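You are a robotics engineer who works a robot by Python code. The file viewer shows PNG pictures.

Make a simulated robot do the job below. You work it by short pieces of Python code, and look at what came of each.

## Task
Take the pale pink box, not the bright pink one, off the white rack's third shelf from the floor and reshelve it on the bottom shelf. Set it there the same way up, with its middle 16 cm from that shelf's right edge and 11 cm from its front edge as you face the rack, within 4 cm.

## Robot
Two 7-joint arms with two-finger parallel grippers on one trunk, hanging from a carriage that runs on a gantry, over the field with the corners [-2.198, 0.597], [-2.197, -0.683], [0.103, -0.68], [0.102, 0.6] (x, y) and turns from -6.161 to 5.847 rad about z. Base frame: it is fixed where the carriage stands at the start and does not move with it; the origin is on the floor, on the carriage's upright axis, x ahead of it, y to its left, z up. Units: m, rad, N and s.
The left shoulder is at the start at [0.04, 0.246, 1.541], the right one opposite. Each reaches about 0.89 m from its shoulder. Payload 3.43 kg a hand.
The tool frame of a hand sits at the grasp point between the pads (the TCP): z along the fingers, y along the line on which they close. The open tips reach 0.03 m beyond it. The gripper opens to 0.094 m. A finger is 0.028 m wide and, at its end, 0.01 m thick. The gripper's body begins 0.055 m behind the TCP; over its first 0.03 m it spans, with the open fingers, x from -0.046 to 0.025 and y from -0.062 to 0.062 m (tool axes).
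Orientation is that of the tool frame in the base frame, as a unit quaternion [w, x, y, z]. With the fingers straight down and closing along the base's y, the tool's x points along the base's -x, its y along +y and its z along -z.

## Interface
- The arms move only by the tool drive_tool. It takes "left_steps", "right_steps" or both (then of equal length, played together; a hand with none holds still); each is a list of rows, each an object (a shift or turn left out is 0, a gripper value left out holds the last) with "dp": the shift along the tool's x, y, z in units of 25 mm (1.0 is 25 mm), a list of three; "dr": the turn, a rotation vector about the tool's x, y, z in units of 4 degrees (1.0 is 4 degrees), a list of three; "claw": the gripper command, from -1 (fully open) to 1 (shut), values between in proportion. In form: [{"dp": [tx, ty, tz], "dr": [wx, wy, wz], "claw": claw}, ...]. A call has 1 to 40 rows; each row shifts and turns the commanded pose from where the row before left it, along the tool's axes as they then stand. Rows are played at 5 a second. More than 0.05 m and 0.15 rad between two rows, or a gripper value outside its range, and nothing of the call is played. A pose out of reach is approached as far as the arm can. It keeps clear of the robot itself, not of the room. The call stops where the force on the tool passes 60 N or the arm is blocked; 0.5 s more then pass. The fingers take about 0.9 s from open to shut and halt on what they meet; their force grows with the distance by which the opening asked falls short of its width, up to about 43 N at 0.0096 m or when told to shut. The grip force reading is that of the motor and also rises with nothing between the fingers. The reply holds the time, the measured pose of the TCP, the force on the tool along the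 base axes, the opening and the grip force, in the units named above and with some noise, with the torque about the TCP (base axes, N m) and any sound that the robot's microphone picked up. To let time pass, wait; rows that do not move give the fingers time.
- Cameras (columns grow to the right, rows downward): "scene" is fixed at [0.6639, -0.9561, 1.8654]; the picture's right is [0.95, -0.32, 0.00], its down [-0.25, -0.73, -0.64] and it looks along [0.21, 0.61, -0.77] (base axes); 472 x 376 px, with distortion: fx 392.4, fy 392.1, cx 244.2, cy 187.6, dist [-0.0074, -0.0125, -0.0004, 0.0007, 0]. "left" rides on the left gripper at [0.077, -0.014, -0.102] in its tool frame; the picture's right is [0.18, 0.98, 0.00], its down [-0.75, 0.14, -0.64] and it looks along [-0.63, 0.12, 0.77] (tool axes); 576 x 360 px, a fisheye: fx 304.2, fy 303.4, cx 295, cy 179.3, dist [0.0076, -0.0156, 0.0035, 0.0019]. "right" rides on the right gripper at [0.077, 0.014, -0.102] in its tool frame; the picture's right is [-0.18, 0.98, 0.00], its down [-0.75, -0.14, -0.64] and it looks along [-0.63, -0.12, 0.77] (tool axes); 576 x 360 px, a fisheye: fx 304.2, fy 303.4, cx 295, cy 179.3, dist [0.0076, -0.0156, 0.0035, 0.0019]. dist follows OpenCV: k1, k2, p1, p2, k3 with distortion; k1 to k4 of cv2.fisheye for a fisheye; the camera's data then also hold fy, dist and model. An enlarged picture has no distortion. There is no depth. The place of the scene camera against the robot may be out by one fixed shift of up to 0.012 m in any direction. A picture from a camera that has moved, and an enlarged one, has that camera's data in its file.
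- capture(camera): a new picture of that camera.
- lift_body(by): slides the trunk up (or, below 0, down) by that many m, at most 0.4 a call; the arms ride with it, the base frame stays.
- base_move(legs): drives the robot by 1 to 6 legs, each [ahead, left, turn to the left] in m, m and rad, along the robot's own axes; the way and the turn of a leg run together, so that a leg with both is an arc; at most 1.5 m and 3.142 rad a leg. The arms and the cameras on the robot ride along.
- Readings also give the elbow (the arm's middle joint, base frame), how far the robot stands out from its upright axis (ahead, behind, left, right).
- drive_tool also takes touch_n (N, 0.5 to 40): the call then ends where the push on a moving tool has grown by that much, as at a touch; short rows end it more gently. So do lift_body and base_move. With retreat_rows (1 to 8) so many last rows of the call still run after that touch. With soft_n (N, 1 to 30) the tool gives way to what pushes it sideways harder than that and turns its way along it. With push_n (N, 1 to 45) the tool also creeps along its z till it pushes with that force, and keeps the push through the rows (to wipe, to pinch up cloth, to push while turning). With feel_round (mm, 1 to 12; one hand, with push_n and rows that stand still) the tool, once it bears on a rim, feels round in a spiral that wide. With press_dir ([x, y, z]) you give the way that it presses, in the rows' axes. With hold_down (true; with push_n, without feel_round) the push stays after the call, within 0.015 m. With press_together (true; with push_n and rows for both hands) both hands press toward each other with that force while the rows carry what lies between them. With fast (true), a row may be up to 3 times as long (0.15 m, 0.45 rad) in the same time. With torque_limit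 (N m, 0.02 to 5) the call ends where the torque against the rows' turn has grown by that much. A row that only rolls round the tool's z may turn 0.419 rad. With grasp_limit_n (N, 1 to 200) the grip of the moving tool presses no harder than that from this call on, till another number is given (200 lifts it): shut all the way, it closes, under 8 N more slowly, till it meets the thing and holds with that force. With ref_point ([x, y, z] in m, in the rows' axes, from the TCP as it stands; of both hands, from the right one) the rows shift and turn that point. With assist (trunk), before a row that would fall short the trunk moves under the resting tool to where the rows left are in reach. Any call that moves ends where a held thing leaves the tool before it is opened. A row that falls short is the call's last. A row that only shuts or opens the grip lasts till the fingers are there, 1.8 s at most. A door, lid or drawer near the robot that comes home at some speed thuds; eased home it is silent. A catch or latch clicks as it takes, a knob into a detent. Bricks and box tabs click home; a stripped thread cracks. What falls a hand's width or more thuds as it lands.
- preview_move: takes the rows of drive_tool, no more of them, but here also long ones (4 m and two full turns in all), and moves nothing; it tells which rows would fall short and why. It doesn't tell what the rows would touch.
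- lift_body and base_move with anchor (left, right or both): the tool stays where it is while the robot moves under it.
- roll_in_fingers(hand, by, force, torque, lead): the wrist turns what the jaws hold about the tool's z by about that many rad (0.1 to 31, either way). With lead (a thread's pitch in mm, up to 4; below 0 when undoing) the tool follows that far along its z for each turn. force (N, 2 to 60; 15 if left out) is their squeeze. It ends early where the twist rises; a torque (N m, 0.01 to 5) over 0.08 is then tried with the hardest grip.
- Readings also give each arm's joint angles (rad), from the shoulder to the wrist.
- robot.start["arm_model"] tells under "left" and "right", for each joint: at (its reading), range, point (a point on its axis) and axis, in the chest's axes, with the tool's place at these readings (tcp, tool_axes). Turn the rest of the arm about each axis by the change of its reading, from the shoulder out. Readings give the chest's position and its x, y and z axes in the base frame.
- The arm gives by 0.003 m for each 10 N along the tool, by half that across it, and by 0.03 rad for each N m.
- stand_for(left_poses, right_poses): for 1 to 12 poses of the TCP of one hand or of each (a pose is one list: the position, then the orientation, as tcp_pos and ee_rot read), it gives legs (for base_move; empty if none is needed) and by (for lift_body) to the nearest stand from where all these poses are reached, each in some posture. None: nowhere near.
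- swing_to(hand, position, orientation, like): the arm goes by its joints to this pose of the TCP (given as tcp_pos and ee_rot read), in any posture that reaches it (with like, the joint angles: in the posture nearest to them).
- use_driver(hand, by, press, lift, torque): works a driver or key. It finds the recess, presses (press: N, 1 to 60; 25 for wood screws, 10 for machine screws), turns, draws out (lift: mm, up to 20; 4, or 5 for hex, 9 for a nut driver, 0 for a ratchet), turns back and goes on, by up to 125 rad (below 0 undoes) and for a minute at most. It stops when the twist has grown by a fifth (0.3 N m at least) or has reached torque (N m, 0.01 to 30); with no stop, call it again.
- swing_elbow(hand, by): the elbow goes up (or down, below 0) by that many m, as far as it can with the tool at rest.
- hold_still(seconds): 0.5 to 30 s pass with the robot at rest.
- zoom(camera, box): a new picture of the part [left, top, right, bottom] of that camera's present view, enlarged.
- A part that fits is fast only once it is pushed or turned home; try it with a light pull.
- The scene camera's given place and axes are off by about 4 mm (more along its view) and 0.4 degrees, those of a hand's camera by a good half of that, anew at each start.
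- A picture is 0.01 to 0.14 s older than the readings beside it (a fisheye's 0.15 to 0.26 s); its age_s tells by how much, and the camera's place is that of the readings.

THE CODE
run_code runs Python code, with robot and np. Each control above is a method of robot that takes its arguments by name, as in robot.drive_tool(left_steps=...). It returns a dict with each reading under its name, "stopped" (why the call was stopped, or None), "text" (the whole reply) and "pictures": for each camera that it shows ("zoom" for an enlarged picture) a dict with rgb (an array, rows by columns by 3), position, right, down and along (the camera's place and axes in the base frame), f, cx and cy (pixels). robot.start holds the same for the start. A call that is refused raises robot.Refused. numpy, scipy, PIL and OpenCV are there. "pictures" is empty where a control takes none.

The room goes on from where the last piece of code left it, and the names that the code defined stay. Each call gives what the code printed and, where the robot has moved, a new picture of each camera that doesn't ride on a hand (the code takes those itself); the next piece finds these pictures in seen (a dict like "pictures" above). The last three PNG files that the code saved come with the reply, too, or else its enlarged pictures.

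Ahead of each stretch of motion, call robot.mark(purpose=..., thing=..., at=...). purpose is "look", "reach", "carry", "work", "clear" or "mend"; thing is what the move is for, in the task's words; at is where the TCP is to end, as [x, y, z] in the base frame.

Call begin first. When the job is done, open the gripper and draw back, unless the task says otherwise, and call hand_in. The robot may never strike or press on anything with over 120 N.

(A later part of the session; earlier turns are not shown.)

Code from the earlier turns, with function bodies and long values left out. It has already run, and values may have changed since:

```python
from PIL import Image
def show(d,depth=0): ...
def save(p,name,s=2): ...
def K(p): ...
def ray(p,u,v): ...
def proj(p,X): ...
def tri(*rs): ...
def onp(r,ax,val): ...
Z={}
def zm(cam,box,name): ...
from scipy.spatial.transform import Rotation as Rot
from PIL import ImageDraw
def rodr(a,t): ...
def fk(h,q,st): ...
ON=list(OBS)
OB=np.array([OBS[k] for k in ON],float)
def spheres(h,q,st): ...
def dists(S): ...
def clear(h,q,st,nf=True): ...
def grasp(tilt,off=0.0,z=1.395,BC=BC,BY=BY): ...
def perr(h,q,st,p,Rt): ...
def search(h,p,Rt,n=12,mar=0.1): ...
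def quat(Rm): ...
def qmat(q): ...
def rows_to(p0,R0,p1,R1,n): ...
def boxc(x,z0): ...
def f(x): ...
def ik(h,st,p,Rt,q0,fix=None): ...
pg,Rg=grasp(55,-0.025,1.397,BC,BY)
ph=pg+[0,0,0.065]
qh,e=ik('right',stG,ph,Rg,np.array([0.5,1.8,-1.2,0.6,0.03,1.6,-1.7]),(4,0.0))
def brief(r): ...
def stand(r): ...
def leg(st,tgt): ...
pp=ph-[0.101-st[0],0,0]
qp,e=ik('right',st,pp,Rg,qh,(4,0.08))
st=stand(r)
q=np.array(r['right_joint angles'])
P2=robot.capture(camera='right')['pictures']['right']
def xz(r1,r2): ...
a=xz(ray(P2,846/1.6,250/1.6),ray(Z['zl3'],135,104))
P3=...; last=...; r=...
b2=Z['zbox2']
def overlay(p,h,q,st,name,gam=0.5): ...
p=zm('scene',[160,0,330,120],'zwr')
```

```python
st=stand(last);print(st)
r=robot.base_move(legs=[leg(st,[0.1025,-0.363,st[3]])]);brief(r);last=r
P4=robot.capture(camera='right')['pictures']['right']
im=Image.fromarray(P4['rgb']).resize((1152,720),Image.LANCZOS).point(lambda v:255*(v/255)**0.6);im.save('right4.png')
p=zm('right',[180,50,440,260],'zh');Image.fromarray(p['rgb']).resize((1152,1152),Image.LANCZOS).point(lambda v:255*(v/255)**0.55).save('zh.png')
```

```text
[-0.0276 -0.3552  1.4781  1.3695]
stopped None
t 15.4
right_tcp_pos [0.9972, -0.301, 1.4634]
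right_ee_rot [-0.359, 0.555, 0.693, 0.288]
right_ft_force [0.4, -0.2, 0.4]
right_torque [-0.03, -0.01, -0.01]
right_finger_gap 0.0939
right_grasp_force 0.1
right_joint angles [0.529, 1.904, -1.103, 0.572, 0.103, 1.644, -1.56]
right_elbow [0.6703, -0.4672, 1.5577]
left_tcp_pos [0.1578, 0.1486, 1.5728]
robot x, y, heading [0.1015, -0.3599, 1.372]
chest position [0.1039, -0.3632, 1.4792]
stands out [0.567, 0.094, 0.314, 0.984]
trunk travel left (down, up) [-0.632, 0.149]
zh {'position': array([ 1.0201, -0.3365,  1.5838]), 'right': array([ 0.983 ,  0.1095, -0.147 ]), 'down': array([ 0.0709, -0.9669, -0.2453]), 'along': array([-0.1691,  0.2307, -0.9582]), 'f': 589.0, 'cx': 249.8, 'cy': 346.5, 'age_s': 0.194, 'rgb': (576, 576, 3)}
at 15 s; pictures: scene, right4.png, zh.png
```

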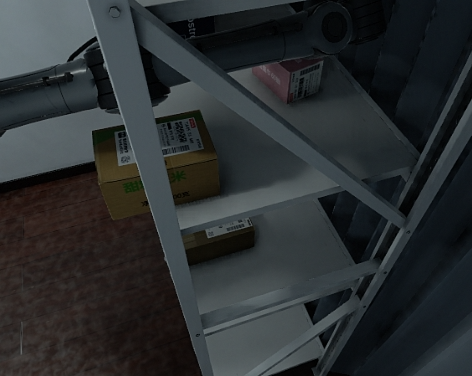

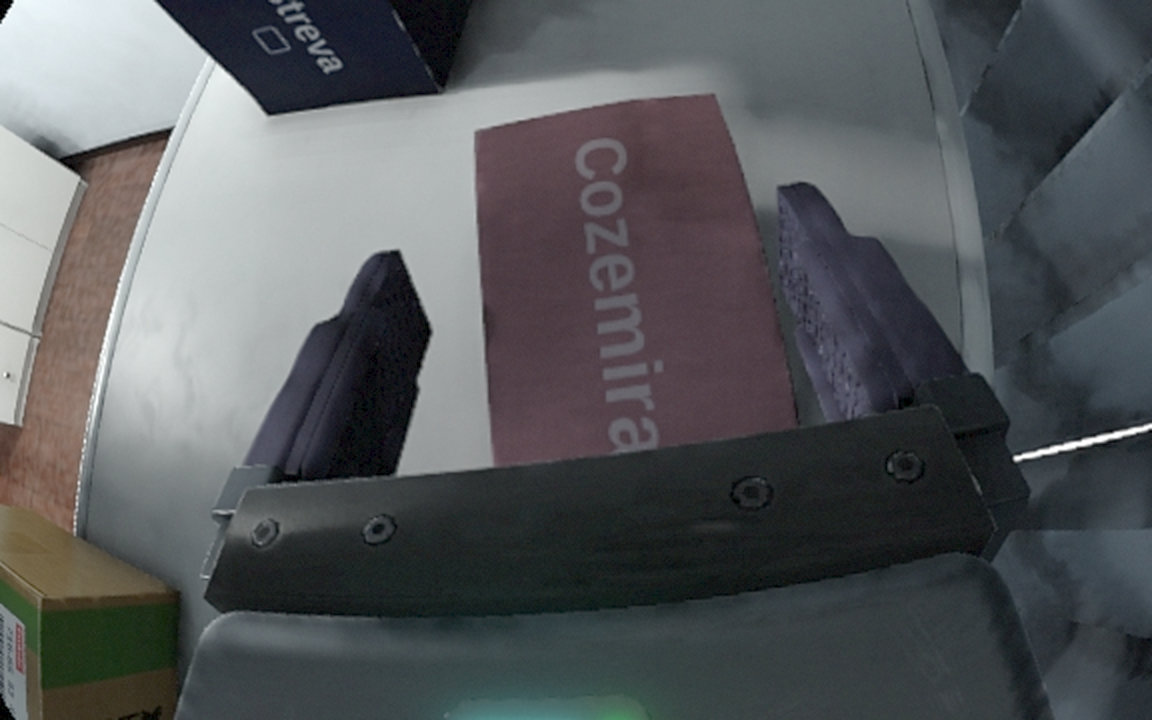

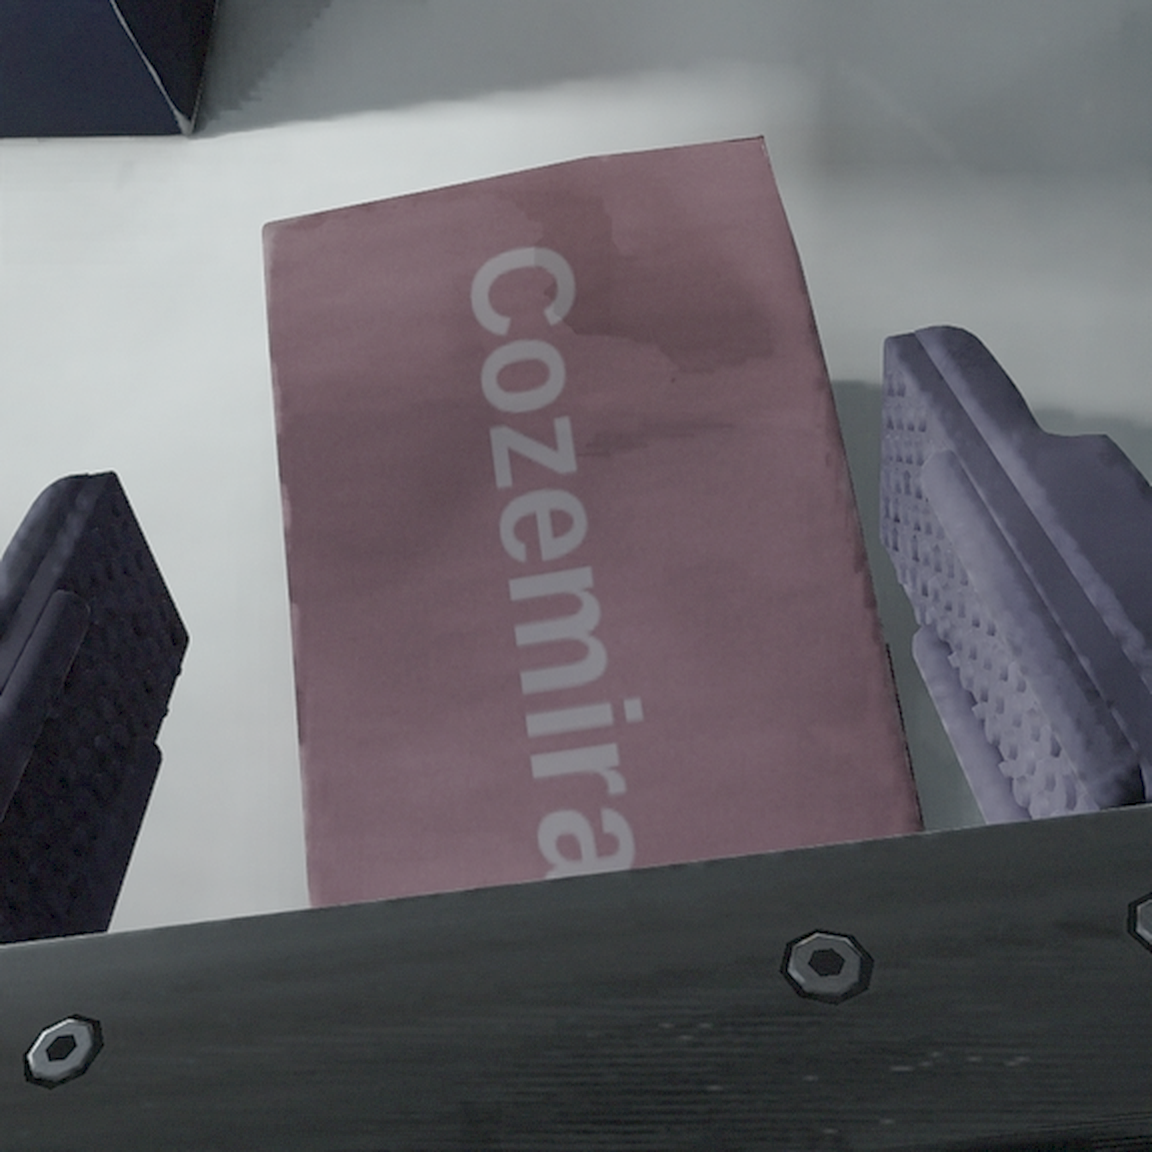

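```python
zh=Z['zh'];tp=np.array(last['right_tcp_pos']);tR=qmat(last['right_ee_rot'])
print('stereo FL',tri(ray(P3,865/2,169/2),ray(P4,476/2,131/2)),'BL',tri(ray(P3,1060/2,162/2),ray(P4,715/2,94/2)))
print('stereo i dot',tri(ray(P3,1071/2,424/2),ray(P4,657/2,366/2)),'blue',tri(ray(P3,450/2,105/2),ray(P4,269/2,114/2)),tri(ray(P3,687/2,101/2),ray(P4,442/2,93/2)))
print('cam in tool',tR.T@(zh['position']-tp))
def tray(p,u,v):
    o,d=ray(p,u,v);return np.array([0.077,0.014,-0.102]),tR.T@d
for nm,(u,v) in dict(Lt=(113,472),Lb=(188,638),Rt=(885,339),Rb=(881,540)).items():
    rr=tray(zh,u/2,v/2);print(nm,onp(rr,2,0.03),onp(rr,1,0.047*(1 if nm[0]=='R' else -1)))
for nm,(u,v) in dict(sL=(63,1050),sR=(826,964)).items(): print(nm,onp(tray(zh,u/2,v/2),0,0.025))
uh=np.cross([0,0,1],tR[:,1]);uh/=np.linalg.norm(uh);print(uh,np.degrees(np.arctan2(uh[1],uh[0])))
for z in (1.416,1.421):
    print(z)
    for pts in ([(263,228),(272,380),(284,540),(298,720),(309,900)],[(763,137),(800,265),(845,455),(886,650),(922,826)]):
        X=np.array([onp(ray(zh,u/2,v/2),2,z) for u,v in pts])-tp;print('  u',X@uh,'w',X@tR[:,1])
```

```text
stereo FL (array([ 0.9417, -0.2177,  1.4182]), [0.0004, 0.0004]) BL (array([ 1.0232, -0.2003,  1.4169]), [0.0002, 0.0002])
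stereo i dot (array([ 1.0101, -0.2968,  1.4191]), [0.0007, 0.0007]) blue (array([ 0.7527, -0.1315,  1.3374]), [0.0007, 0.0007]) (array([ 0.8794, -0.1346,  1.341 ]), [0.0008, 0.0008])
cam in tool [ 0.0755  0.0147 -0.1018]
Lt [ 0.013  -0.0472  0.03  ] [ 0.0131 -0.047   0.0296]
Lb [-0.0138 -0.0471  0.03  ] [-0.0137 -0.047   0.0299]
Rt [0.0129 0.0483 0.03  ] [0.0153 0.047  0.0251]
Rb [-0.0152  0.0484  0.03  ] [-0.0114  0.047   0.0245]
sL [ 0.025  -0.0203 -0.0644]
sR [ 0.025   0.0216 -0.0645]
[-0.2181  0.9759  0.    ] 102.59977766236362
1.416
  u [ 0.0939  0.0647  0.0362  0.0066 -0.0206] w [-0.0371 -0.0372 -0.037  -0.0366 -0.0367]
  u [ 0.0928  0.0683  0.0352  0.0044 -0.021 ] w [0.0476 0.0493 0.0502 0.0504 0.0504]
1.421
  u [ 0.09    0.0616  0.0339  0.0052 -0.0212] w [-0.0356 -0.0357 -0.0354 -0.0351 -0.0352]
  u [ 0.0888  0.0651  0.0329  0.0031 -0.0216] w [0.0466 0.0483 0.0492 0.0493 0.0494]
at 15 s; pictures: none, as the robot has not moved
```

```python
tp=np.array([0.9975,-0.3012,1.4625])
wv=tR[:,1]*[1,1,0];wv/=np.linalg.norm(wv)
pA=tp+0.0062*wv-0.002*uh;pA[2]=1.453
pG=pA.copy();pG[2]=1.397
rowsA=rows_to(tp,tR,pA,tR,2);rowsB=rows_to(pA,tR,pG,tR,8)
pv=robot.preview_move(right_steps=rowsA+rowsB);print(pv['text'],tR)
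if 'fall short' not in pv['text']:
    r=robot.drive_tool(right_steps=rowsA);brief(r);last=r
    print(clear('right',np.array(r['right_joint angles']),stand(r)))
    p=zm('right',[180,50,440,260],'zh2');Image.fromarray(p['rgb']).resize((1152,1152),Image.LANCZOS).point(lambda v:255*(v/255)**0.55).save('zh2.png')
```

```text
every row is in reach [[-0.1263  0.9759 -0.1779]
 [ 0.5624  0.2181  0.7976]
 [ 0.8172  0.0007 -0.5764]]
stopped None
t 16.1
right_tcp_pos [1.0026, -0.3023, 1.4531]
right_ee_rot [-0.36, 0.555, 0.693, 0.288]
right_ft_force [0.4, 0.6, -0.1]
right_torque [0.01, -0.04, 0.01]
right_finger_gap 0.0939
right_grasp_force 0.0
right_joint angles [0.492, 1.857, -1.07, 0.494, 0.112, 1.676, -1.566]
right_elbow [0.6751, -0.4594, 1.5463]
left_tcp_pos [0.1579, 0.1488, 1.5728]
robot x, y, heading [0.1017, -0.36, 1.372]
chest position [0.104, -0.3631, 1.4792]
stands out [0.567, 0.094, 0.314, 0.989]
trunk travel left (down, up) [-0.632, 0.149]
["right joints allow a turn about the tool's z of: [4.538, -1.571]"]
(0.032, 'upper', 'carton')
zh2 {'position': array([ 1.0268, -0.3361,  1.5742]), 'right': array([ 0.9828,  0.109 , -0.1486]), 'down': array([ 0.0699, -0.9665, -0.2471]), 'along': array([-0.1706,  0.2325, -0.9575]), 'f': 589.0, 'cx': 249.8, 'cy': 346.5, 'age_s': 0.195, 'rgb': (576, 576, 3)}
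at 16 s; pictures: scene, zh2.png
```

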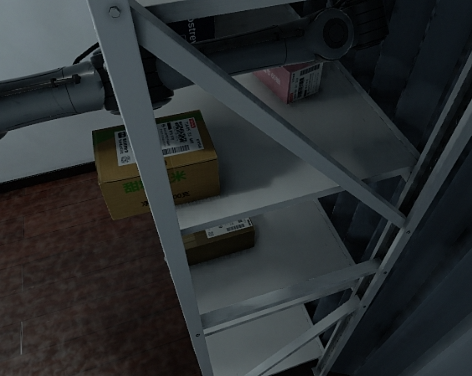

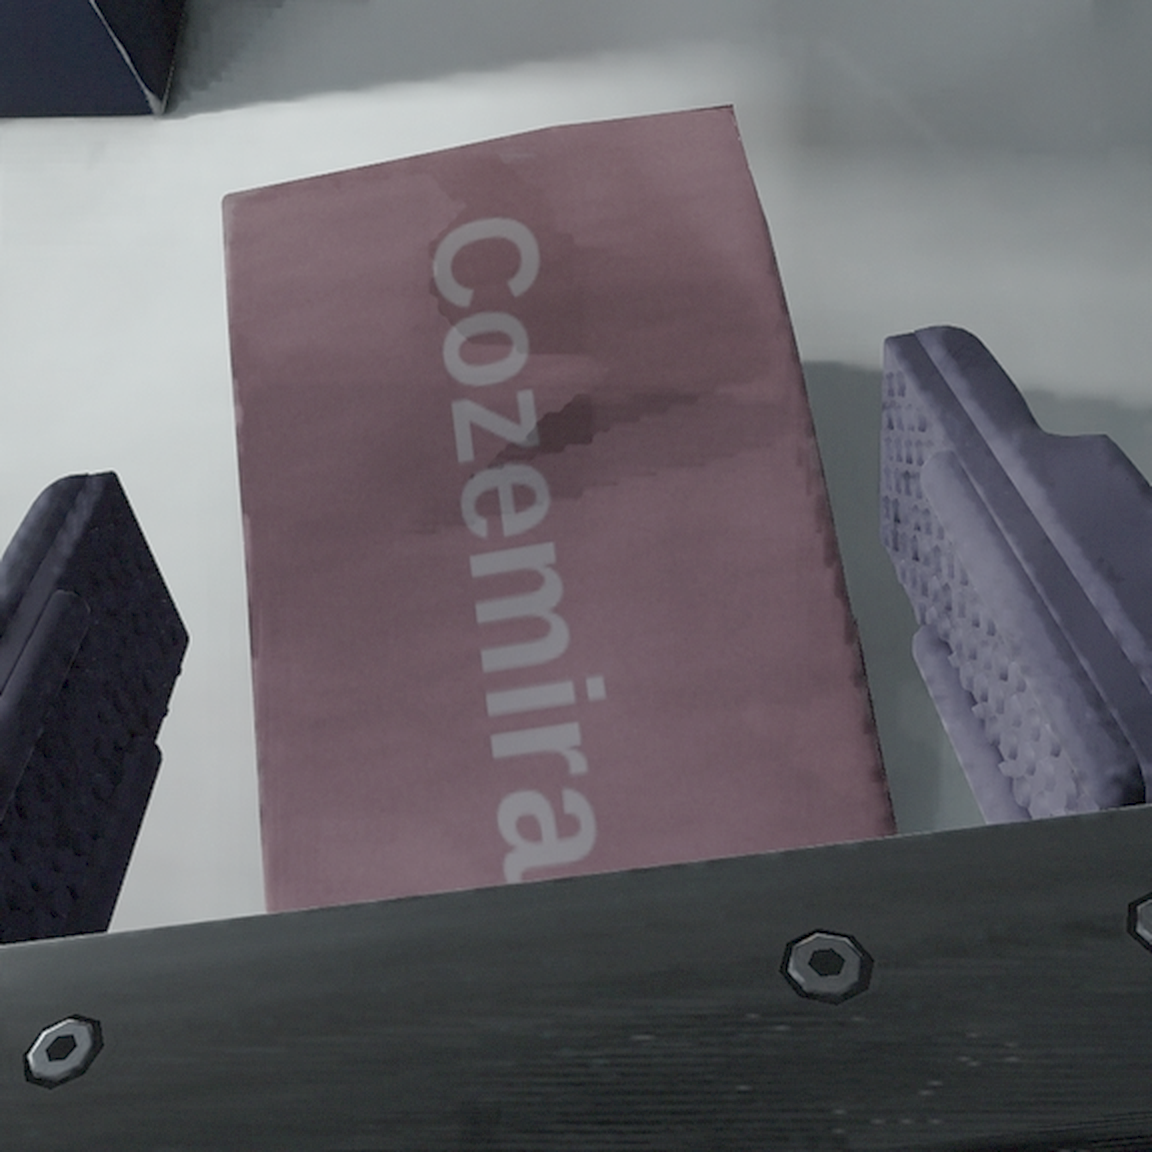

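```python
zh=Z['zh2'];tR=qmat(last['right_ee_rot']);tpc=zh['position']-tR@[0.077,0.014,-0.102]
W=[]
for pts in ([(230,320),(244,510),(256,720),(267,905)],[(768,235),(820,460),(858,650),(897,828)]):
    X=np.array([onp(ray(zh,u/2,v/2),2,1.418) for u,v in pts])-tpc;print('u',X@uh,'w',X@tR[:,1]);W.append((X@tR[:,1])[1:].mean())
off=np.mean(W)-0.0006;print(off,tpc)
if abs(off)<0.002:
    tp=np.array(last['right_tcp_pos']);pG=tp+off*wv;pG[2]=1.397
    r=robot.drive_tool(right_steps=rows_to(tp,tR,pG,tR,8),touch_n=5);brief(r);last=r
    print(clear('right',np.array(r['right_joint angles']),stand(r)))
    P5=robot.capture(camera='right')['pictures']['right']
    Image.fromarray(P5['rgb']).resize((1152,720),Image.LANCZOS).point(lambda v:255*(v/255)**0.6).save('right5.png')
```

```text
u [ 0.0703  0.0377  0.0052 -0.021 ] w [-0.0405 -0.0399 -0.0399 -0.0398]
u [ 0.0677  0.0307  0.0027 -0.0214] w [0.0427 0.0437 0.0437 0.0442]
0.001387532353896579 [ 1.0045 -0.301   1.4525]
stopped stopped in row 4 (right hand): the force on the tool changed by as much as was asked; the commanded pose now lies on the row's line, as far along as the tool got
t 17.8
right_tcp_pos [1.0039, -0.3016, 1.4304]
right_ee_rot [-0.359, 0.556, 0.692, 0.288]
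right_ft_force [1.3, -0.6, -0.7]
right_torque [0.0, 0.03, -0.03]
right_finger_gap 0.0939
right_grasp_force 0.0
right_joint angles [0.55, 1.841, -1.145, 0.517, 0.113, 1.646, -1.59]
right_elbow [0.6743, -0.4621, 1.5392]
left_tcp_pos [0.1579, 0.1487, 1.5728]
robot x, y, heading [0.1017, -0.36, 1.372]
chest position [0.104, -0.3632, 1.4791]
stands out [0.567, 0.094, 0.314, 0.99]
trunk travel left (down, up) [-0.632, 0.149]
["right joints allow a turn about the tool's z of: [4.538, -1.571]", "stopped in row 4 (right hand): the force on the tool changed by as much as was asked; the commanded pose now lies on the row's line, as far along as the tool got"]
(0.028, 'upper', 'carton')
at 18 s; pictures: scene, right5.png
```

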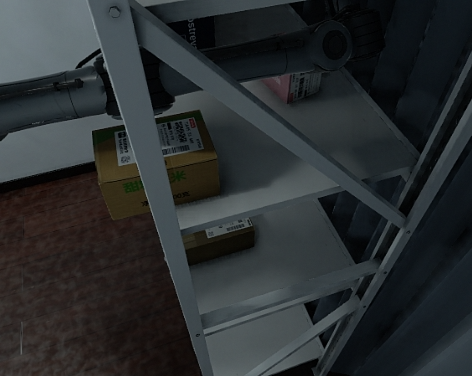

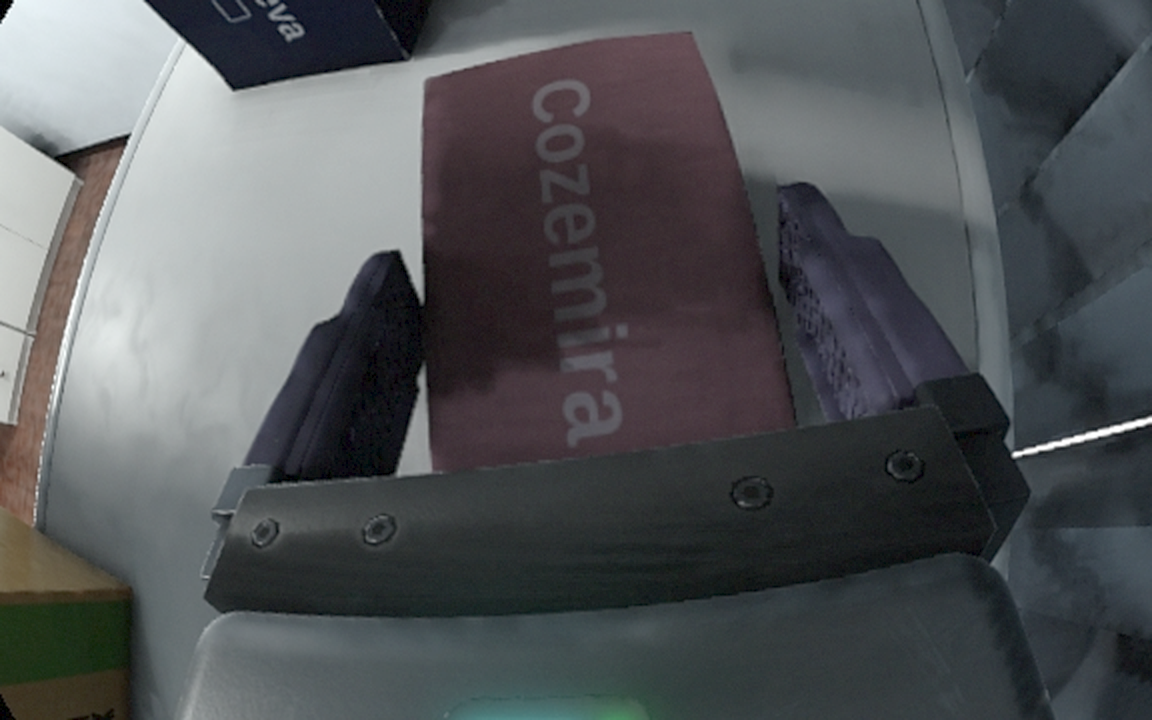

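```python
p=zm('right',[180,50,440,260],'zh3');Image.fromarray(p['rgb']).resize((1152,1152),Image.LANCZOS).point(lambda v:255*(v/255)**0.5).save('zh3.png')
print('FL',onp(ray(P4,476/2,131/2),2,1.418),onp(ray(P5,425/2,80/2),2,1.418),'BL',onp(ray(P4,715/2,94/2),2,1.417),onp(ray(P5,691/2,32/2),2,1.417))
p=zm('scene',[220,0,400,130],'zs6');Image.fromarray(p['rgb']).resize((944,752),Image.LANCZOS).point(lambda v:255*(v/255)**0.5).save('zs6.png')
F=[]
for i in range(8):
    rr=robot.capture(camera='right')
    if 'right_ft_force' in rr: F.append(rr['right_ft_force']+rr['right_tcp_pos'])
print(np.mean(F,0) if F else rr.keys())
```

```text
zh3 {'position': array([ 1.0277, -0.3368,  1.5532]), 'right': array([ 0.9826,  0.11  , -0.1498]), 'down': array([ 0.0707, -0.9666, -0.2464]), 'along': array([-0.172 ,  0.2315, -0.9575]), 'f': 589.0, 'cx': 249.8, 'cy': 346.5, 'age_s': 0.208, 'rgb': (576, 576, 3)}
FL [ 0.9417 -0.218   1.418 ] [ 0.9414 -0.2185  1.418 ] BL [ 1.0232 -0.2007  1.417 ] [ 1.0225 -0.201   1.417 ]
zs6 {'position': array([ 0.6639, -0.9561,  1.8654]), 'right': array([ 0.9469, -0.3215,  0.    ]), 'down': array([-0.2471, -0.7278, -0.6398]), 'along': array([ 0.2057,  0.6058, -0.7686]), 'f': 1025.6, 'cx': 63.5, 'cy': 509.6, 'age_s': 0.043, 'rgb': (376, 472, 3)}
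dict_keys(['stopped', 'text', 'taken', 'pictures'])
at 18 s; pictures: zh3.png, zs6.png
```

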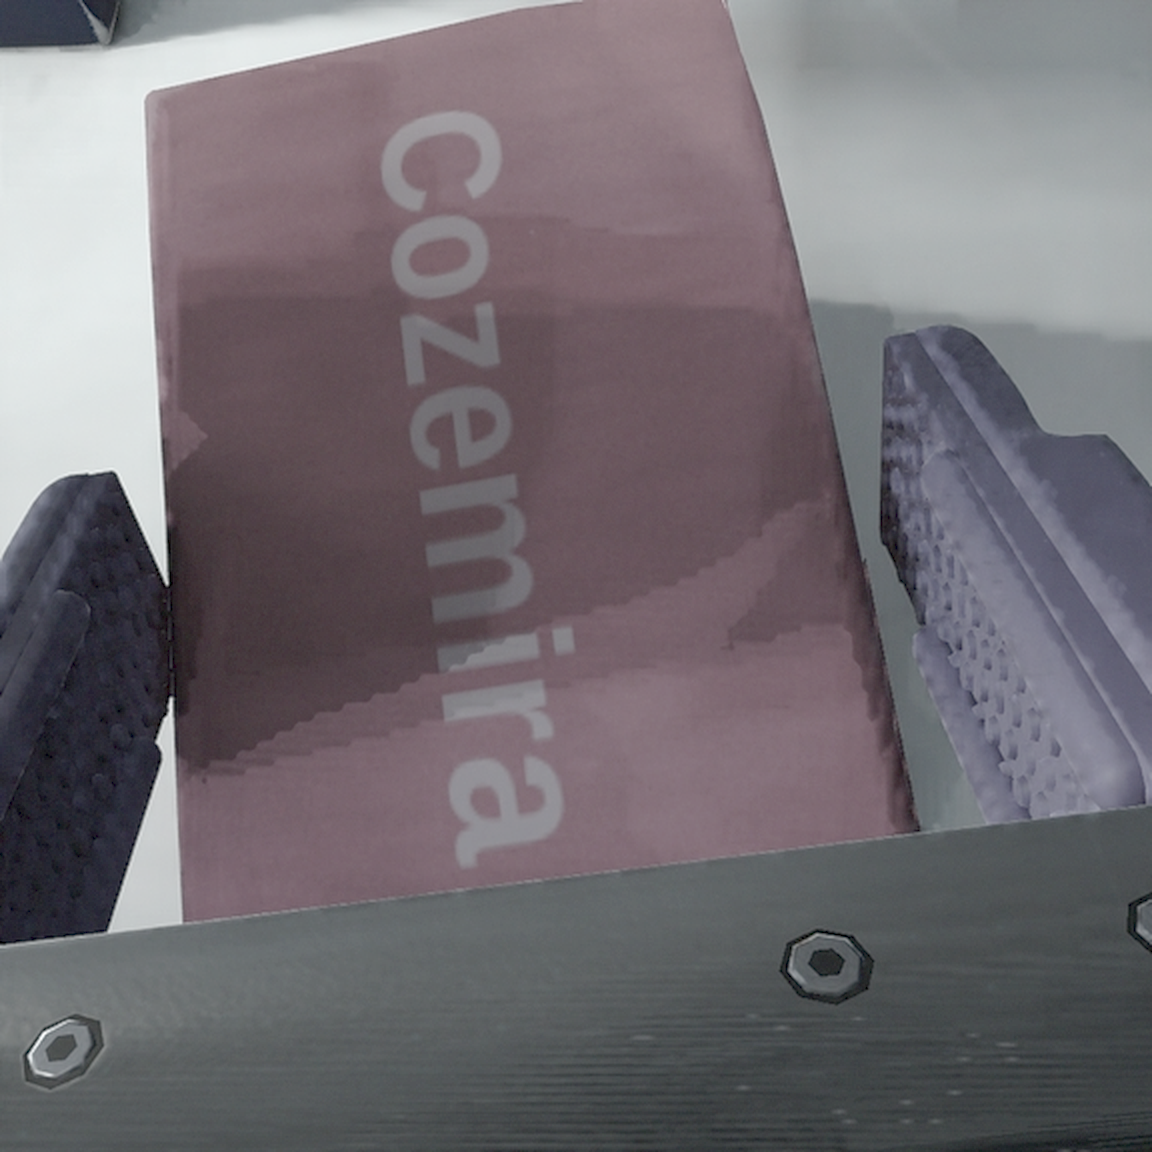

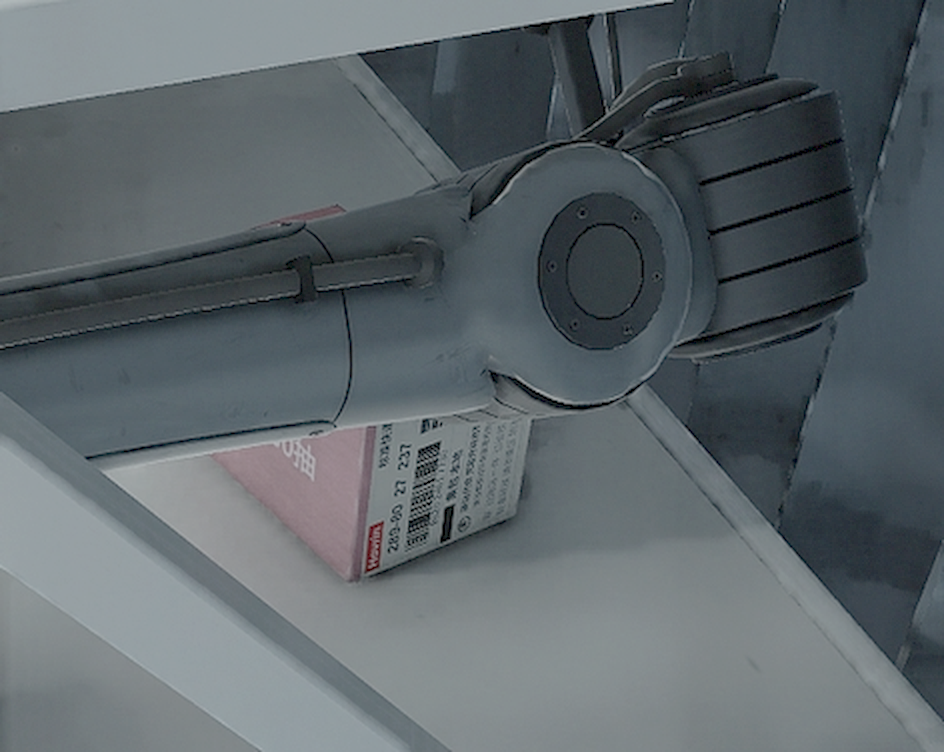

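```python
zh=Z['zh3'];tR=qmat(last['right_ee_rot']);tpc=zh['position']-tR@[0.077,0.014,-0.102];print(tpc)
for z in (1.414,1.418):
  for pts in ([(152,240),(161,400),(169,580),(175,720),(183,915)],[(775,175),(830,410),(866,570),(890,700),(918,828)]):
    X=np.array([onp(ray(zh,u/2,v/2),2,z) for u,v in pts])-tpc;print(z,'u',X@uh,'w',X@tR[:,1])
print('dot',tri(ray(Z['zh'],633/2,711/2),ray(P3,1071/2,424/2)),tri(ray(Z['zh3'],563/2,640/2),ray(P3,1071/2,424/2)))
print('scale', [ (Z[k]['position'][2], np.linalg.norm(onp(ray(Z[k],a[0]/2,a[1]/2),2,1.418)-onp(ray(Z[k],b_[0]/2,b_[1]/2),2,1.418))) for k,a,b_ in [('zh',(633,711),(535,247)),('zh2',(597,689),(499,218)),('zh3',(563,640),(457,111))]])
print('scene corner before/after',onp(ray(b2,459/2,716/2),2,1.34),onp(ray(Z['zs6'],352/2,581/2),2,1.34))
r=robot.hold_still(seconds=0.5);brief(r);last=r
```

```text
[ 1.0055 -0.3018  1.4315]
1.414 u [ 0.0738  0.0479  0.0211  0.0019 -0.0229] w [-0.0462 -0.0456 -0.0453 -0.0451 -0.0449]
1.414 u [ 0.0649  0.0296  0.008  -0.0083 -0.0235] w [0.0413 0.0424 0.0429 0.0427 0.0429]
1.418 u [ 0.0706  0.0454  0.0194  0.0007 -0.0234] w [-0.0445 -0.0439 -0.0436 -0.0434 -0.0432]
1.418 u [ 0.0619  0.0277  0.0066 -0.0092 -0.024 ] w [0.0406 0.0416 0.042  0.0418 0.0421]
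dot (array([ 1.0106, -0.2969,  1.4184]), [0.0009, 0.0009]) (array([ 1.0105, -0.2966,  1.4185]), [0.0006, 0.0006])
scale [(np.float64(1.5838), np.float64(0.07887058359140367)), (np.float64(1.5742), np.float64(0.07699631893416066)), (np.float64(1.5532), np.float64(0.07821650394417201))]
scene corner before/after [ 0.9636 -0.353   1.34  ] [ 0.9652 -0.3525  1.34  ]
stopped None
t 18.3
right_tcp_pos [1.004, -0.3017, 1.4307]
right_ee_rot [-0.359, 0.555, 0.693, 0.289]
right_ft_force [-0.3, 1.0, -0.7]
right_torque [0.01, 0.03, 0.01]
right_finger_gap 0.0939
right_grasp_force 0.1
right_joint angles [0.55, 1.841, -1.145, 0.517, 0.113, 1.644, -1.59]
right_elbow [0.6743, -0.4621, 1.5392]
left_tcp_pos [0.158, 0.1486, 1.5728]
robot x, y, heading [0.1017, -0.36, 1.372]
chest position [0.104, -0.3632, 1.4792]
stands out [0.567, 0.094, 0.314, 0.99]
trunk travel left (down, up) [-0.632, 0.149]
at 18 s; pictures: scene
```

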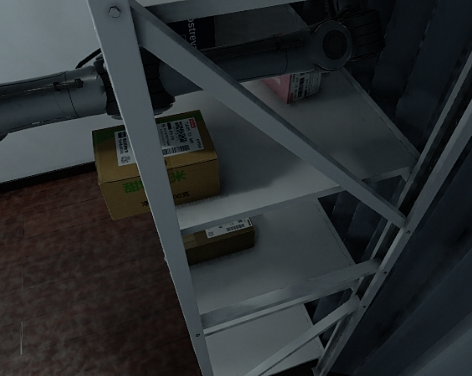

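```python
tp=np.array(last['right_tcp_pos']);tR=qmat(last['right_ee_rot'])
p1=tp-0.0013*wv+[0,0,-0.002];pG=p1.copy();pG[2]=1.397
r=robot.drive_tool(right_steps=rows_to(tp,tR,p1,tR,1)+rows_to(p1,tR,pG,tR,6),touch_n=9);brief(r);last=r
P6=robot.capture(camera='right')['pictures']['right']
Image.fromarray(P6['rgb']).resize((1152,720),Image.LANCZOS).point(lambda v:255*(v/255)**0.6).save('right6.png')
```

```text
stopped None
t 20.1
right_tcp_pos [1.002, -0.3022, 1.3985]
right_ee_rot [-0.359, 0.555, 0.693, 0.289]
right_ft_force [-0.1, 0.1, -0.5]
right_torque [0.0, 0.01, 0.05]
right_finger_gap 0.0939
right_grasp_force 0.0
right_joint angles [0.668, 1.834, -1.288, 0.578, 0.099, 1.588, -1.646]
right_elbow [0.674, -0.4727, 1.5296]
left_tcp_pos [0.1579, 0.1486, 1.5728]
robot x, y, heading [0.1017, -0.36, 1.372]
chest position [0.104, -0.3632, 1.4792]
stands out [0.567, 0.094, 0.314, 0.987]
trunk travel left (down, up) [-0.632, 0.149]
["right joints allow a turn about the tool's z of: [4.887, -1.745]"]
at 20 s; pictures: scene, right6.png
```

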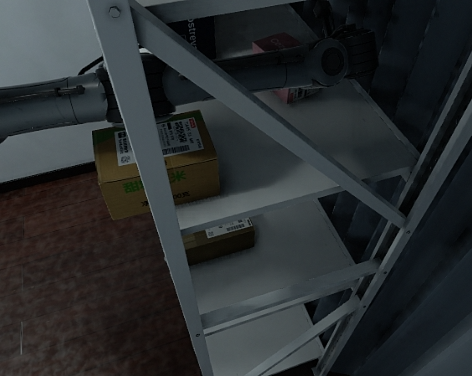

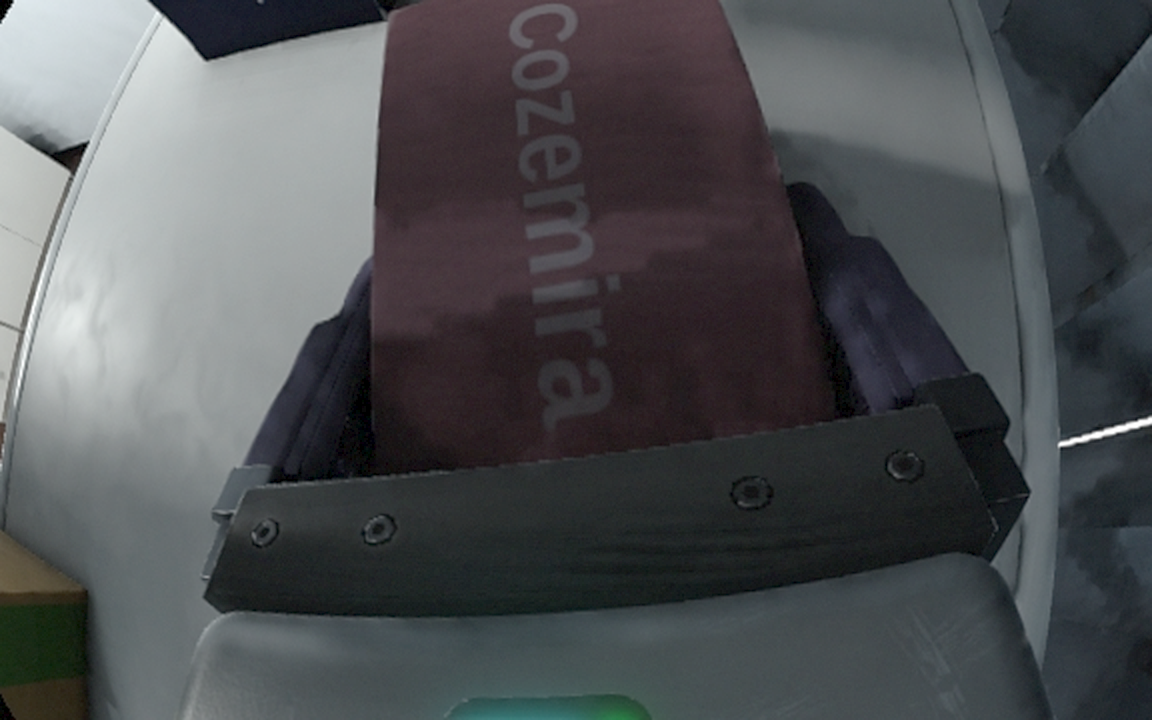

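```python
r=robot.drive_tool(right_steps=[{'claw':1}],grasp_limit_n=25);brief(r);last=r
gp=np.array(r['right_tcp_pos']);gR=qmat(r['right_ee_rot'])
P7=robot.capture(camera='right')['pictures']['right']
if 0.075<r['right_finger_gap']<0.091 and r['right_grasp_force']>15:
    robot.mark(purpose='carry',thing='pale pink box',at=[0.745,-0.432,0.235])
    p1=gp+[-0.002,0.002,0.018];p2=np.array([gp[0]-0.008,-0.286,1.45])
    rows=rows_to(gp,gR,p1,gR,2)+rows_to(p1,gR,p2,gR,3)
    pv=robot.preview_move(right_steps=rows);print(pv['text'])
    r=robot.drive_tool(right_steps=rows);brief(r);last=r
    P8=robot.capture(camera='right')['pictures']['right']
    Image.fromarray(np.vstack([P7['rgb'],P8['rgb']])).resize((864,1080),Image.LANCZOS).point(lambda v:255*(v/255)**0.6).save('right8.png')
    OB[ON.index('carton'),3]=-0.412
    st=stand(r);q=np.array(r['right_joint angles'])
    for x in np.linspace(st[0],-0.45,12): print(round(x,3),clear('right',q,[x,*st[1:]],False))
```

```text
stopped None
t 20.9
right_tcp_pos [1.002, -0.3022, 1.3985]
right_ee_rot [-0.359, 0.555, 0.693, 0.289]
right_ft_force [-0.4, 0.4, -0.2]
right_torque [0.15, 0.04, 0.03]
right_finger_gap 0.0913
right_grasp_force 25.5
right_joint angles [0.668, 1.834, -1.288, 0.578, 0.099, 1.588, -1.646]
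right_elbow [0.674, -0.4727, 1.5296]
left_tcp_pos [0.1579, 0.1486, 1.5728]
robot x, y, heading [0.1017, -0.36, 1.372]
chest position [0.104, -0.3632, 1.4792]
stands out [0.567, 0.094, 0.314, 0.987]
trunk travel left (down, up) [-0.632, 0.149]
["right joints allow a turn about the tool's z of: [4.887, -1.745]"]
at 21 s; pictures: scene
```

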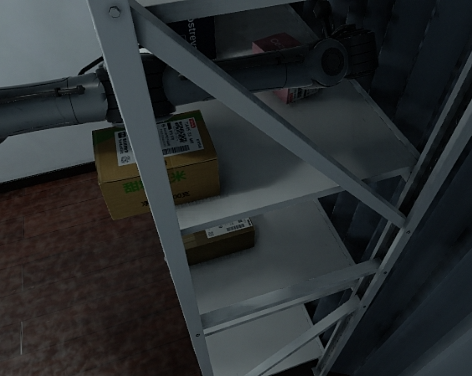

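```python
robot.mark(purpose='carry',thing='pale pink box',at=[0.745,-0.432,0.235])
p1=gp+[-0.002,0.002,0.018];p2=np.array([gp[0]-0.008,-0.286,1.45])
rows=rows_to(gp,gR,p1,gR,2)+rows_to(p1,gR,p2,gR,3)
pv=robot.preview_move(right_steps=rows);print(pv['text'])
r=robot.drive_tool(right_steps=rows);brief(r);last=r
P8=robot.capture(camera='right')['pictures']['right']
Image.fromarray(np.vstack([P7['rgb'],P8['rgb']])).resize((864,1080),Image.LANCZOS).point(lambda v:255*(v/255)**0.6).save('right8.png')
OB[ON.index('carton'),3]=-0.412
st=stand(r);q=np.array(r['right_joint angles'])
for x in np.linspace(st[0],-0.45,12): print(round(x,3),clear('right',q,[x,*st[1:]],False))
```

```text
every row is in reach
stopped None
t 22.4
right_tcp_pos [0.9938, -0.2856, 1.4511]
right_ee_rot [-0.359, 0.555, 0.693, 0.288]
right_ft_force [1.0, -0.4, -2.1]
right_torque [-0.08, -0.01, -0.02]
right_finger_gap 0.0912
right_grasp_force 24.8
right_joint angles [0.546, 1.915, -1.129, 0.648, 0.124, 1.581, -1.546]
right_elbow [0.6679, -0.4755, 1.5626]
left_tcp_pos [0.1578, 0.1486, 1.5727]
robot x, y, heading [0.1017, -0.36, 1.372]
chest position [0.1038, -0.3632, 1.4792]
stands out [0.567, 0.094, 0.315, 0.978]
trunk travel left (down, up) [-0.632, 0.149]
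["right joints allow a turn about the tool's z of: [4.712, -1.745]"]
0.104 (0.031, 'upper', 'sh4')
0.053 (0.038, 'upper', 'sh4')
0.003 (0.042, 'j5', 'sh4')
-0.047 (0.042, 'j5', 'sh4')
-0.098 (0.042, 'j5', 'sh4')
-0.148 (0.038, 'hand', 'carton')
-0.198 (0.038, 'hand', 'carton')
-0.249 (0.038, 'hand', 'carton')
-0.299 (0.038, 'hand', 'carton')
-0.349 (0.042, 'hand', 'carton')
-0.4 (0.057, 'hand', 'carton')
-0.45 (0.087, 'hand', 'carton')
at 22 s; pictures: scene, right8.png
```

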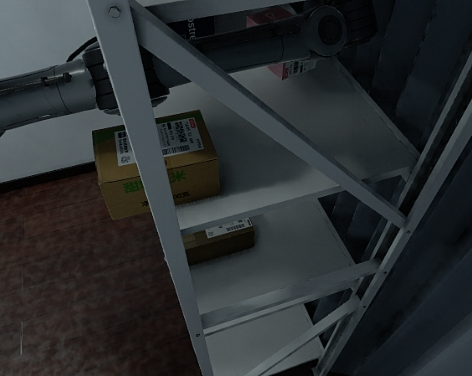

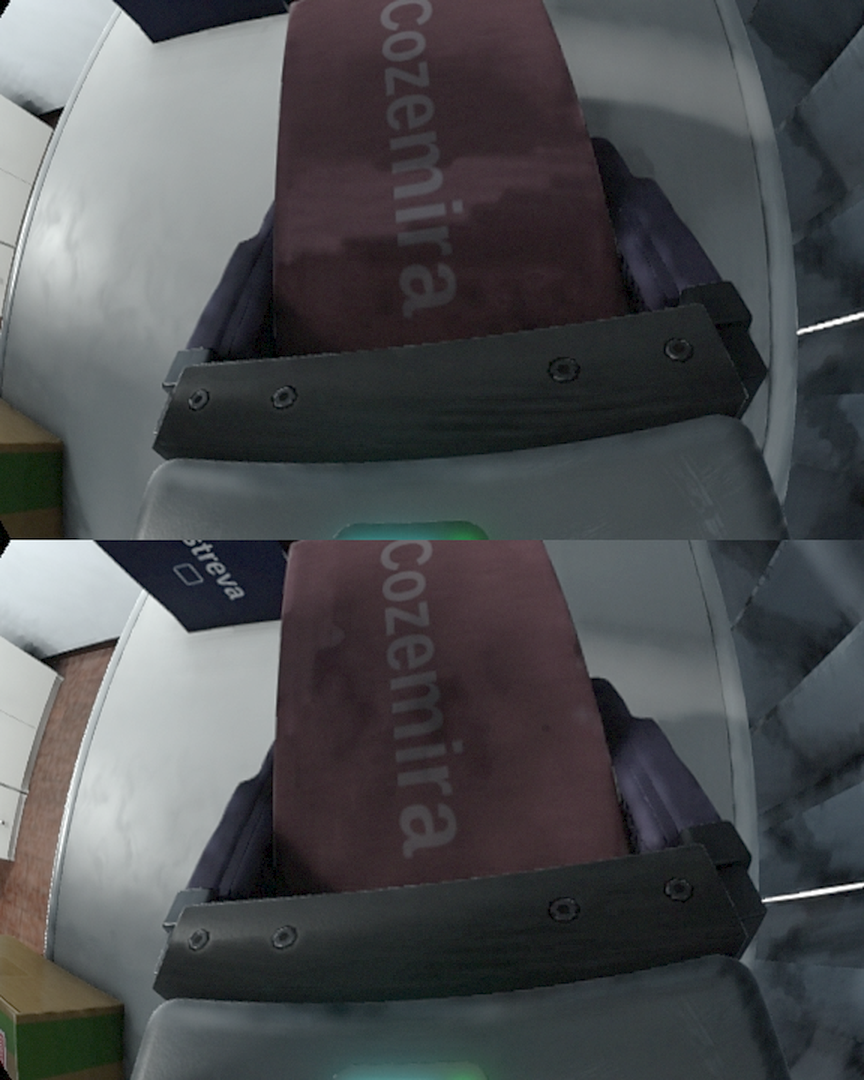

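```python
st=stand(last)
r=robot.base_move(legs=[leg(st,[-0.43,st[1],st[3]])]);brief(r);last=r
P9=robot.capture(camera='right')['pictures']['right'];save(P9,'right9.png',1.6)
print(stand(r))
```

```text
stopped None
t 25.8
right_tcp_pos [0.4565, -0.289, 1.4507]
right_ee_rot [-0.358, 0.557, 0.692, 0.289]
right_ft_force [-0.4, -0.4, -2.3]
right_torque [-0.05, -0.01, 0.02]
right_finger_gap 0.0912
right_grasp_force 24.7
right_joint angles [0.548, 1.915, -1.129, 0.649, 0.124, 1.58, -1.546]
right_elbow [0.128, -0.4773, 1.5582]
left_tcp_pos [-0.3783, 0.1505, 1.573]
robot x, y, heading [-0.4318, -0.3608, 1.361]
chest position [-0.4349, -0.3612, 1.4782]
stands out [0.567, 0.094, 0.315, 0.978]
trunk travel left (down, up) [-0.632, 0.149]
[-0.4349 -0.3612  1.4782  1.3634]
at 26 s; pictures: scene, right9.png
```

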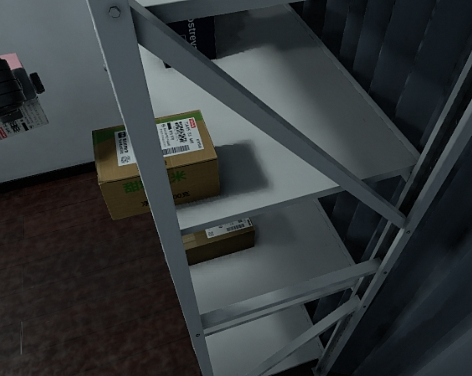

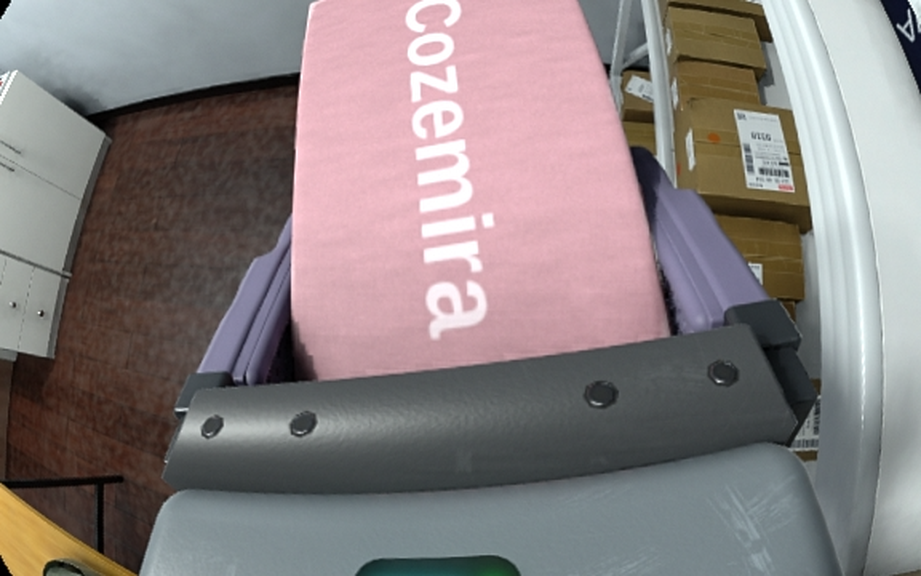

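```python
st=stand(last);tp=np.array(last['right_tcp_pos']);tR=qmat(last['right_ee_rot']);q=np.array(last['right_joint angles'])
ug=np.cross([0,0,1],gR[:,1]);yg=np.arctan2(ug[1],ug[0]);Rp=rodr([0,0,1],-yg)@gR;print(np.degrees(yg),Rp)
pT=np.array([0.31,-0.432,0.90]);N=18
rowsT=rows_to(tp,tR,pT,Rp,N)
print(robot.preview_move(right_steps=rowsT+rows_to(pT,Rp,pT+[0,0,-0.085],Rp,3))['text'])
rv=Rot.from_matrix(tR.T@Rp).as_rotvec()
for i in range(1,N+1):
    q,e=ik('right',st,tp+(pT-tp)*i/N,tR@Rot.from_rotvec(rv*i/N).as_matrix(),q)
    if i%2==0: print(i,round(e,4),np.round(q,2),clear('right',q,st,False),np.round(fk('right',q,st)[0][3],2))
print(clear('right',q,[0,st[1],st[2]-0.6,st[3]]))
```

```text
102.55856801830505 [[ 0.5755 -0.      0.8178]
 [ 0.0017 -1.     -0.0012]
 [ 0.8178  0.0021 -0.5755]]
every row is in reach
2 0.0 [ 0.82  2.09 -1.46  1.06  0.1   1.2  -1.56] (0.073, 'hand', 'carton') [ 0.1  -0.53  1.58]
4 0.0 [ 0.95  2.18 -1.65  1.32  0.11  0.88 -1.55] (0.105, 'hand', 'carton') [ 0.07 -0.57  1.58]
6 0.0 [ 1.05  2.23 -1.82  1.49  0.15  0.59 -1.53] (0.127, 'hand', 'carton') [ 0.06 -0.59  1.56]
8 0.0 [ 1.15  2.24 -2.01  1.61  0.2   0.32 -1.51] (0.17, 'hand', 'carton') [ 0.05 -0.61  1.54]
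10 0.0 [ 1.28  2.23 -2.21  1.67  0.27  0.06 -1.49] (0.205, 'hand', 'carton') [ 0.05 -0.61  1.51]
12 0.0 [ 1.47  2.2  -2.46  1.67  0.35 -0.17 -1.48] (0.249, 'finger', 'sh2box') [ 0.05 -0.61  1.47]
14 0.0 [ 1.94  2.47 -2.56  1.63  0.18 -0.31 -1.77] (0.277, 'finger', 'sh2box') [-0.01 -0.64  1.36]
16 0.0264 [ 2.13  2.56 -2.56  1.54  0.05 -0.43 -1.78] (0.29, 'finger', 'post') [-0.03 -0.63  1.31]
18 0.0625 [ 2.25  2.56 -2.56  1.41 -0.12 -0.54 -1.64] (0.294, 'finger', 'post') [-0.03 -0.61  1.29]
(0.056, 'j5', 'post')
at 26 s; pictures: scene
```

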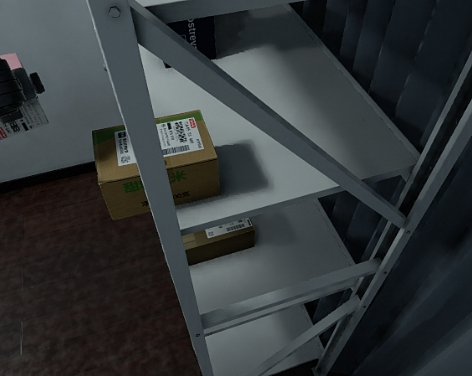

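```python
qc=np.array(last['right_joint angles']);up=gR.T@[0,0,1]
for yaw in [0,15,30]:
  Rt=rodr([0,0,1],np.radians(yaw))@Rp
  for q1 in [-1.0,-0.7,-0.4,-0.2,0.0,0.2]:
    q,e=ik('right',st,pT,Rt,np.array([q1,1.0,-1.3,1.1,0,-0.8,-0.5]),(0,q1))
    T=[];C=[];X=[]
    for s_ in np.linspace(0,1,15):
        qq=qc+(q-qc)*s_;P,A,t,Rm=fk('right',qq,st);T.append(np.degrees(np.arccos((Rm@up)[2])));C.append(clear('right',qq,st,False)[0]);X.append(t)
    X=np.array(X)
    print(yaw,q1,round(e,4),np.round(q,2),'tilt',round(max(T)),'clr',min(C),'xmax',X[:,0].max().round(3),'mid',X[7].round(2),'end',clear('right',q,[0,st[1],st[2]-0.6,st[3]]))
```

```text
0 -1.0 0.0007 [-0.88  0.87 -0.1   1.33  0.52 -0.67 -1.34] tilt 9 clr 0.072 xmax 0.466 mid [ 0.41 -0.1   1.09] end (0.088, 'hand', 'post')
code29:9: RuntimeWarning: invalid value encountered in arccos
  qq=qc+(q-qc)*s_;P,A,t,Rm=fk('right',qq,st);T.append(np.degrees(np.arccos((Rm@up)[2])));C.append(clear('right',qq,st,False)[0]);X.append(t)
0 -0.7 0.0 [-0.7   1.19 -0.66  1.34  0.47 -0.85 -0.81] tilt 7 clr 0.064 xmax 0.484 mid [ 0.46 -0.16  1.1 ] end (0.069, 'upper', 'sh2')
0 -0.4 0.0 [-0.4   1.3  -1.1   1.35  0.39 -0.91 -0.56] tilt 10 clr 0.059 xmax 0.495 mid [ 0.48 -0.2   1.1 ] end (0.047, 'upper', 'sh2')
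0 -0.2 0.0 [-0.2   1.32 -1.36  1.35  0.35 -0.93 -0.45] tilt 12 clr 0.056 xmax 0.498 mid [ 0.48 -0.22  1.1 ] end (0.041, 'upper', 'sh2')
0 0.0 0.0 [-0.    1.33 -1.6   1.35  0.31 -0.95 -0.35] tilt 14 clr 0.054 xmax 0.5 mid [ 0.49 -0.24  1.09] end (0.037, 'upper', 'sh2')
0 0.2 0.0 [ 0.2   1.33 -1.84  1.36  0.27 -0.97 -0.26] tilt 16 clr 0.052 xmax 0.5 mid [ 0.48 -0.25  1.08] end (0.033, 'upper', 'sh2')
15 -1.0 0.0004 [-0.93  0.82 -0.05  1.28  0.55 -0.36 -1.51] tilt 10 clr 0.072 xmax 0.461 mid [ 0.39 -0.1   1.08] end (0.062, 'hand', 'post')
15 -0.7 0.0 [-0.7   1.17 -0.78  1.25  0.71 -0.63 -1.  ] tilt 4 clr 0.061 xmax 0.479 mid [ 0.45 -0.17  1.1 ] end (0.045, 'j5', 'post')
15 -0.4 0.0 [-0.4   1.26 -1.25  1.25  0.72 -0.74 -0.8 ] tilt 6 clr 0.057 xmax 0.489 mid [ 0.47 -0.2   1.11] end (0.041, 'j5', 'post')
15 -0.2 0.0 [-0.2   1.28 -1.52  1.25  0.71 -0.79 -0.71] tilt 7 clr 0.054 xmax 0.494 mid [ 0.48 -0.22  1.1 ] end (0.04, 'j5', 'post')
15 0.0 0.0 [-0.    1.29 -1.79  1.25  0.7  -0.83 -0.62] tilt 9 clr 0.052 xmax 0.496 mid [ 0.48 -0.24  1.1 ] end (0.041, 'j5', 'post')
15 0.2 0.0 [ 0.2   1.28 -2.05  1.26  0.68 -0.87 -0.52] tilt 11 clr 0.05 xmax 0.497 mid [ 0.48 -0.25  1.08] end (0.043, 'j5', 'post')
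30 -1.0 0.0003 [-0.95  0.78  0.01  1.19  0.52 -0.04 -1.65] tilt 11 clr 0.07 xmax 0.458 mid [ 0.38 -0.11  1.08] end (0.034, 'j6', 'post')
30 -0.7 0.0 [-0.7   1.13 -0.84  1.11  0.85 -0.36 -1.13] tilt 4 clr 0.059 xmax 0.474 mid [ 0.44 -0.18  1.1 ] end (0.017, 'j5', 'post')
30 -0.4 0.0 [-0.4   1.21 -1.35  1.09  0.92 -0.52 -0.94] tilt 7 clr 0.054 xmax 0.486 mid [ 0.46 -0.21  1.11] end (0.006, 'j5', 'post')
30 -0.2 0.0 [-0.2   1.22 -1.66  1.09  0.95 -0.61 -0.84] tilt 9 clr 0.051 xmax 0.492 mid [ 0.47 -0.23  1.1 ] end (0.001, 'j5', 'post')
30 0.0 0.0 [-0.    1.22 -1.97  1.08  0.96 -0.69 -0.74] tilt 10 clr 0.049 xmax 0.495 mid [ 0.47 -0.25  1.09] end (-0.002, 'j5', 'post')
30 0.2 0.0 [ 0.2   1.19 -2.28  1.08  0.96 -0.79 -0.62] tilt 11 clr 0.047 xmax 0.497 mid [ 0.47 -0.27  1.07] end (-0.003, 'j5', 'post')
at 26 s; pictures: none, as the robot has not moved
```

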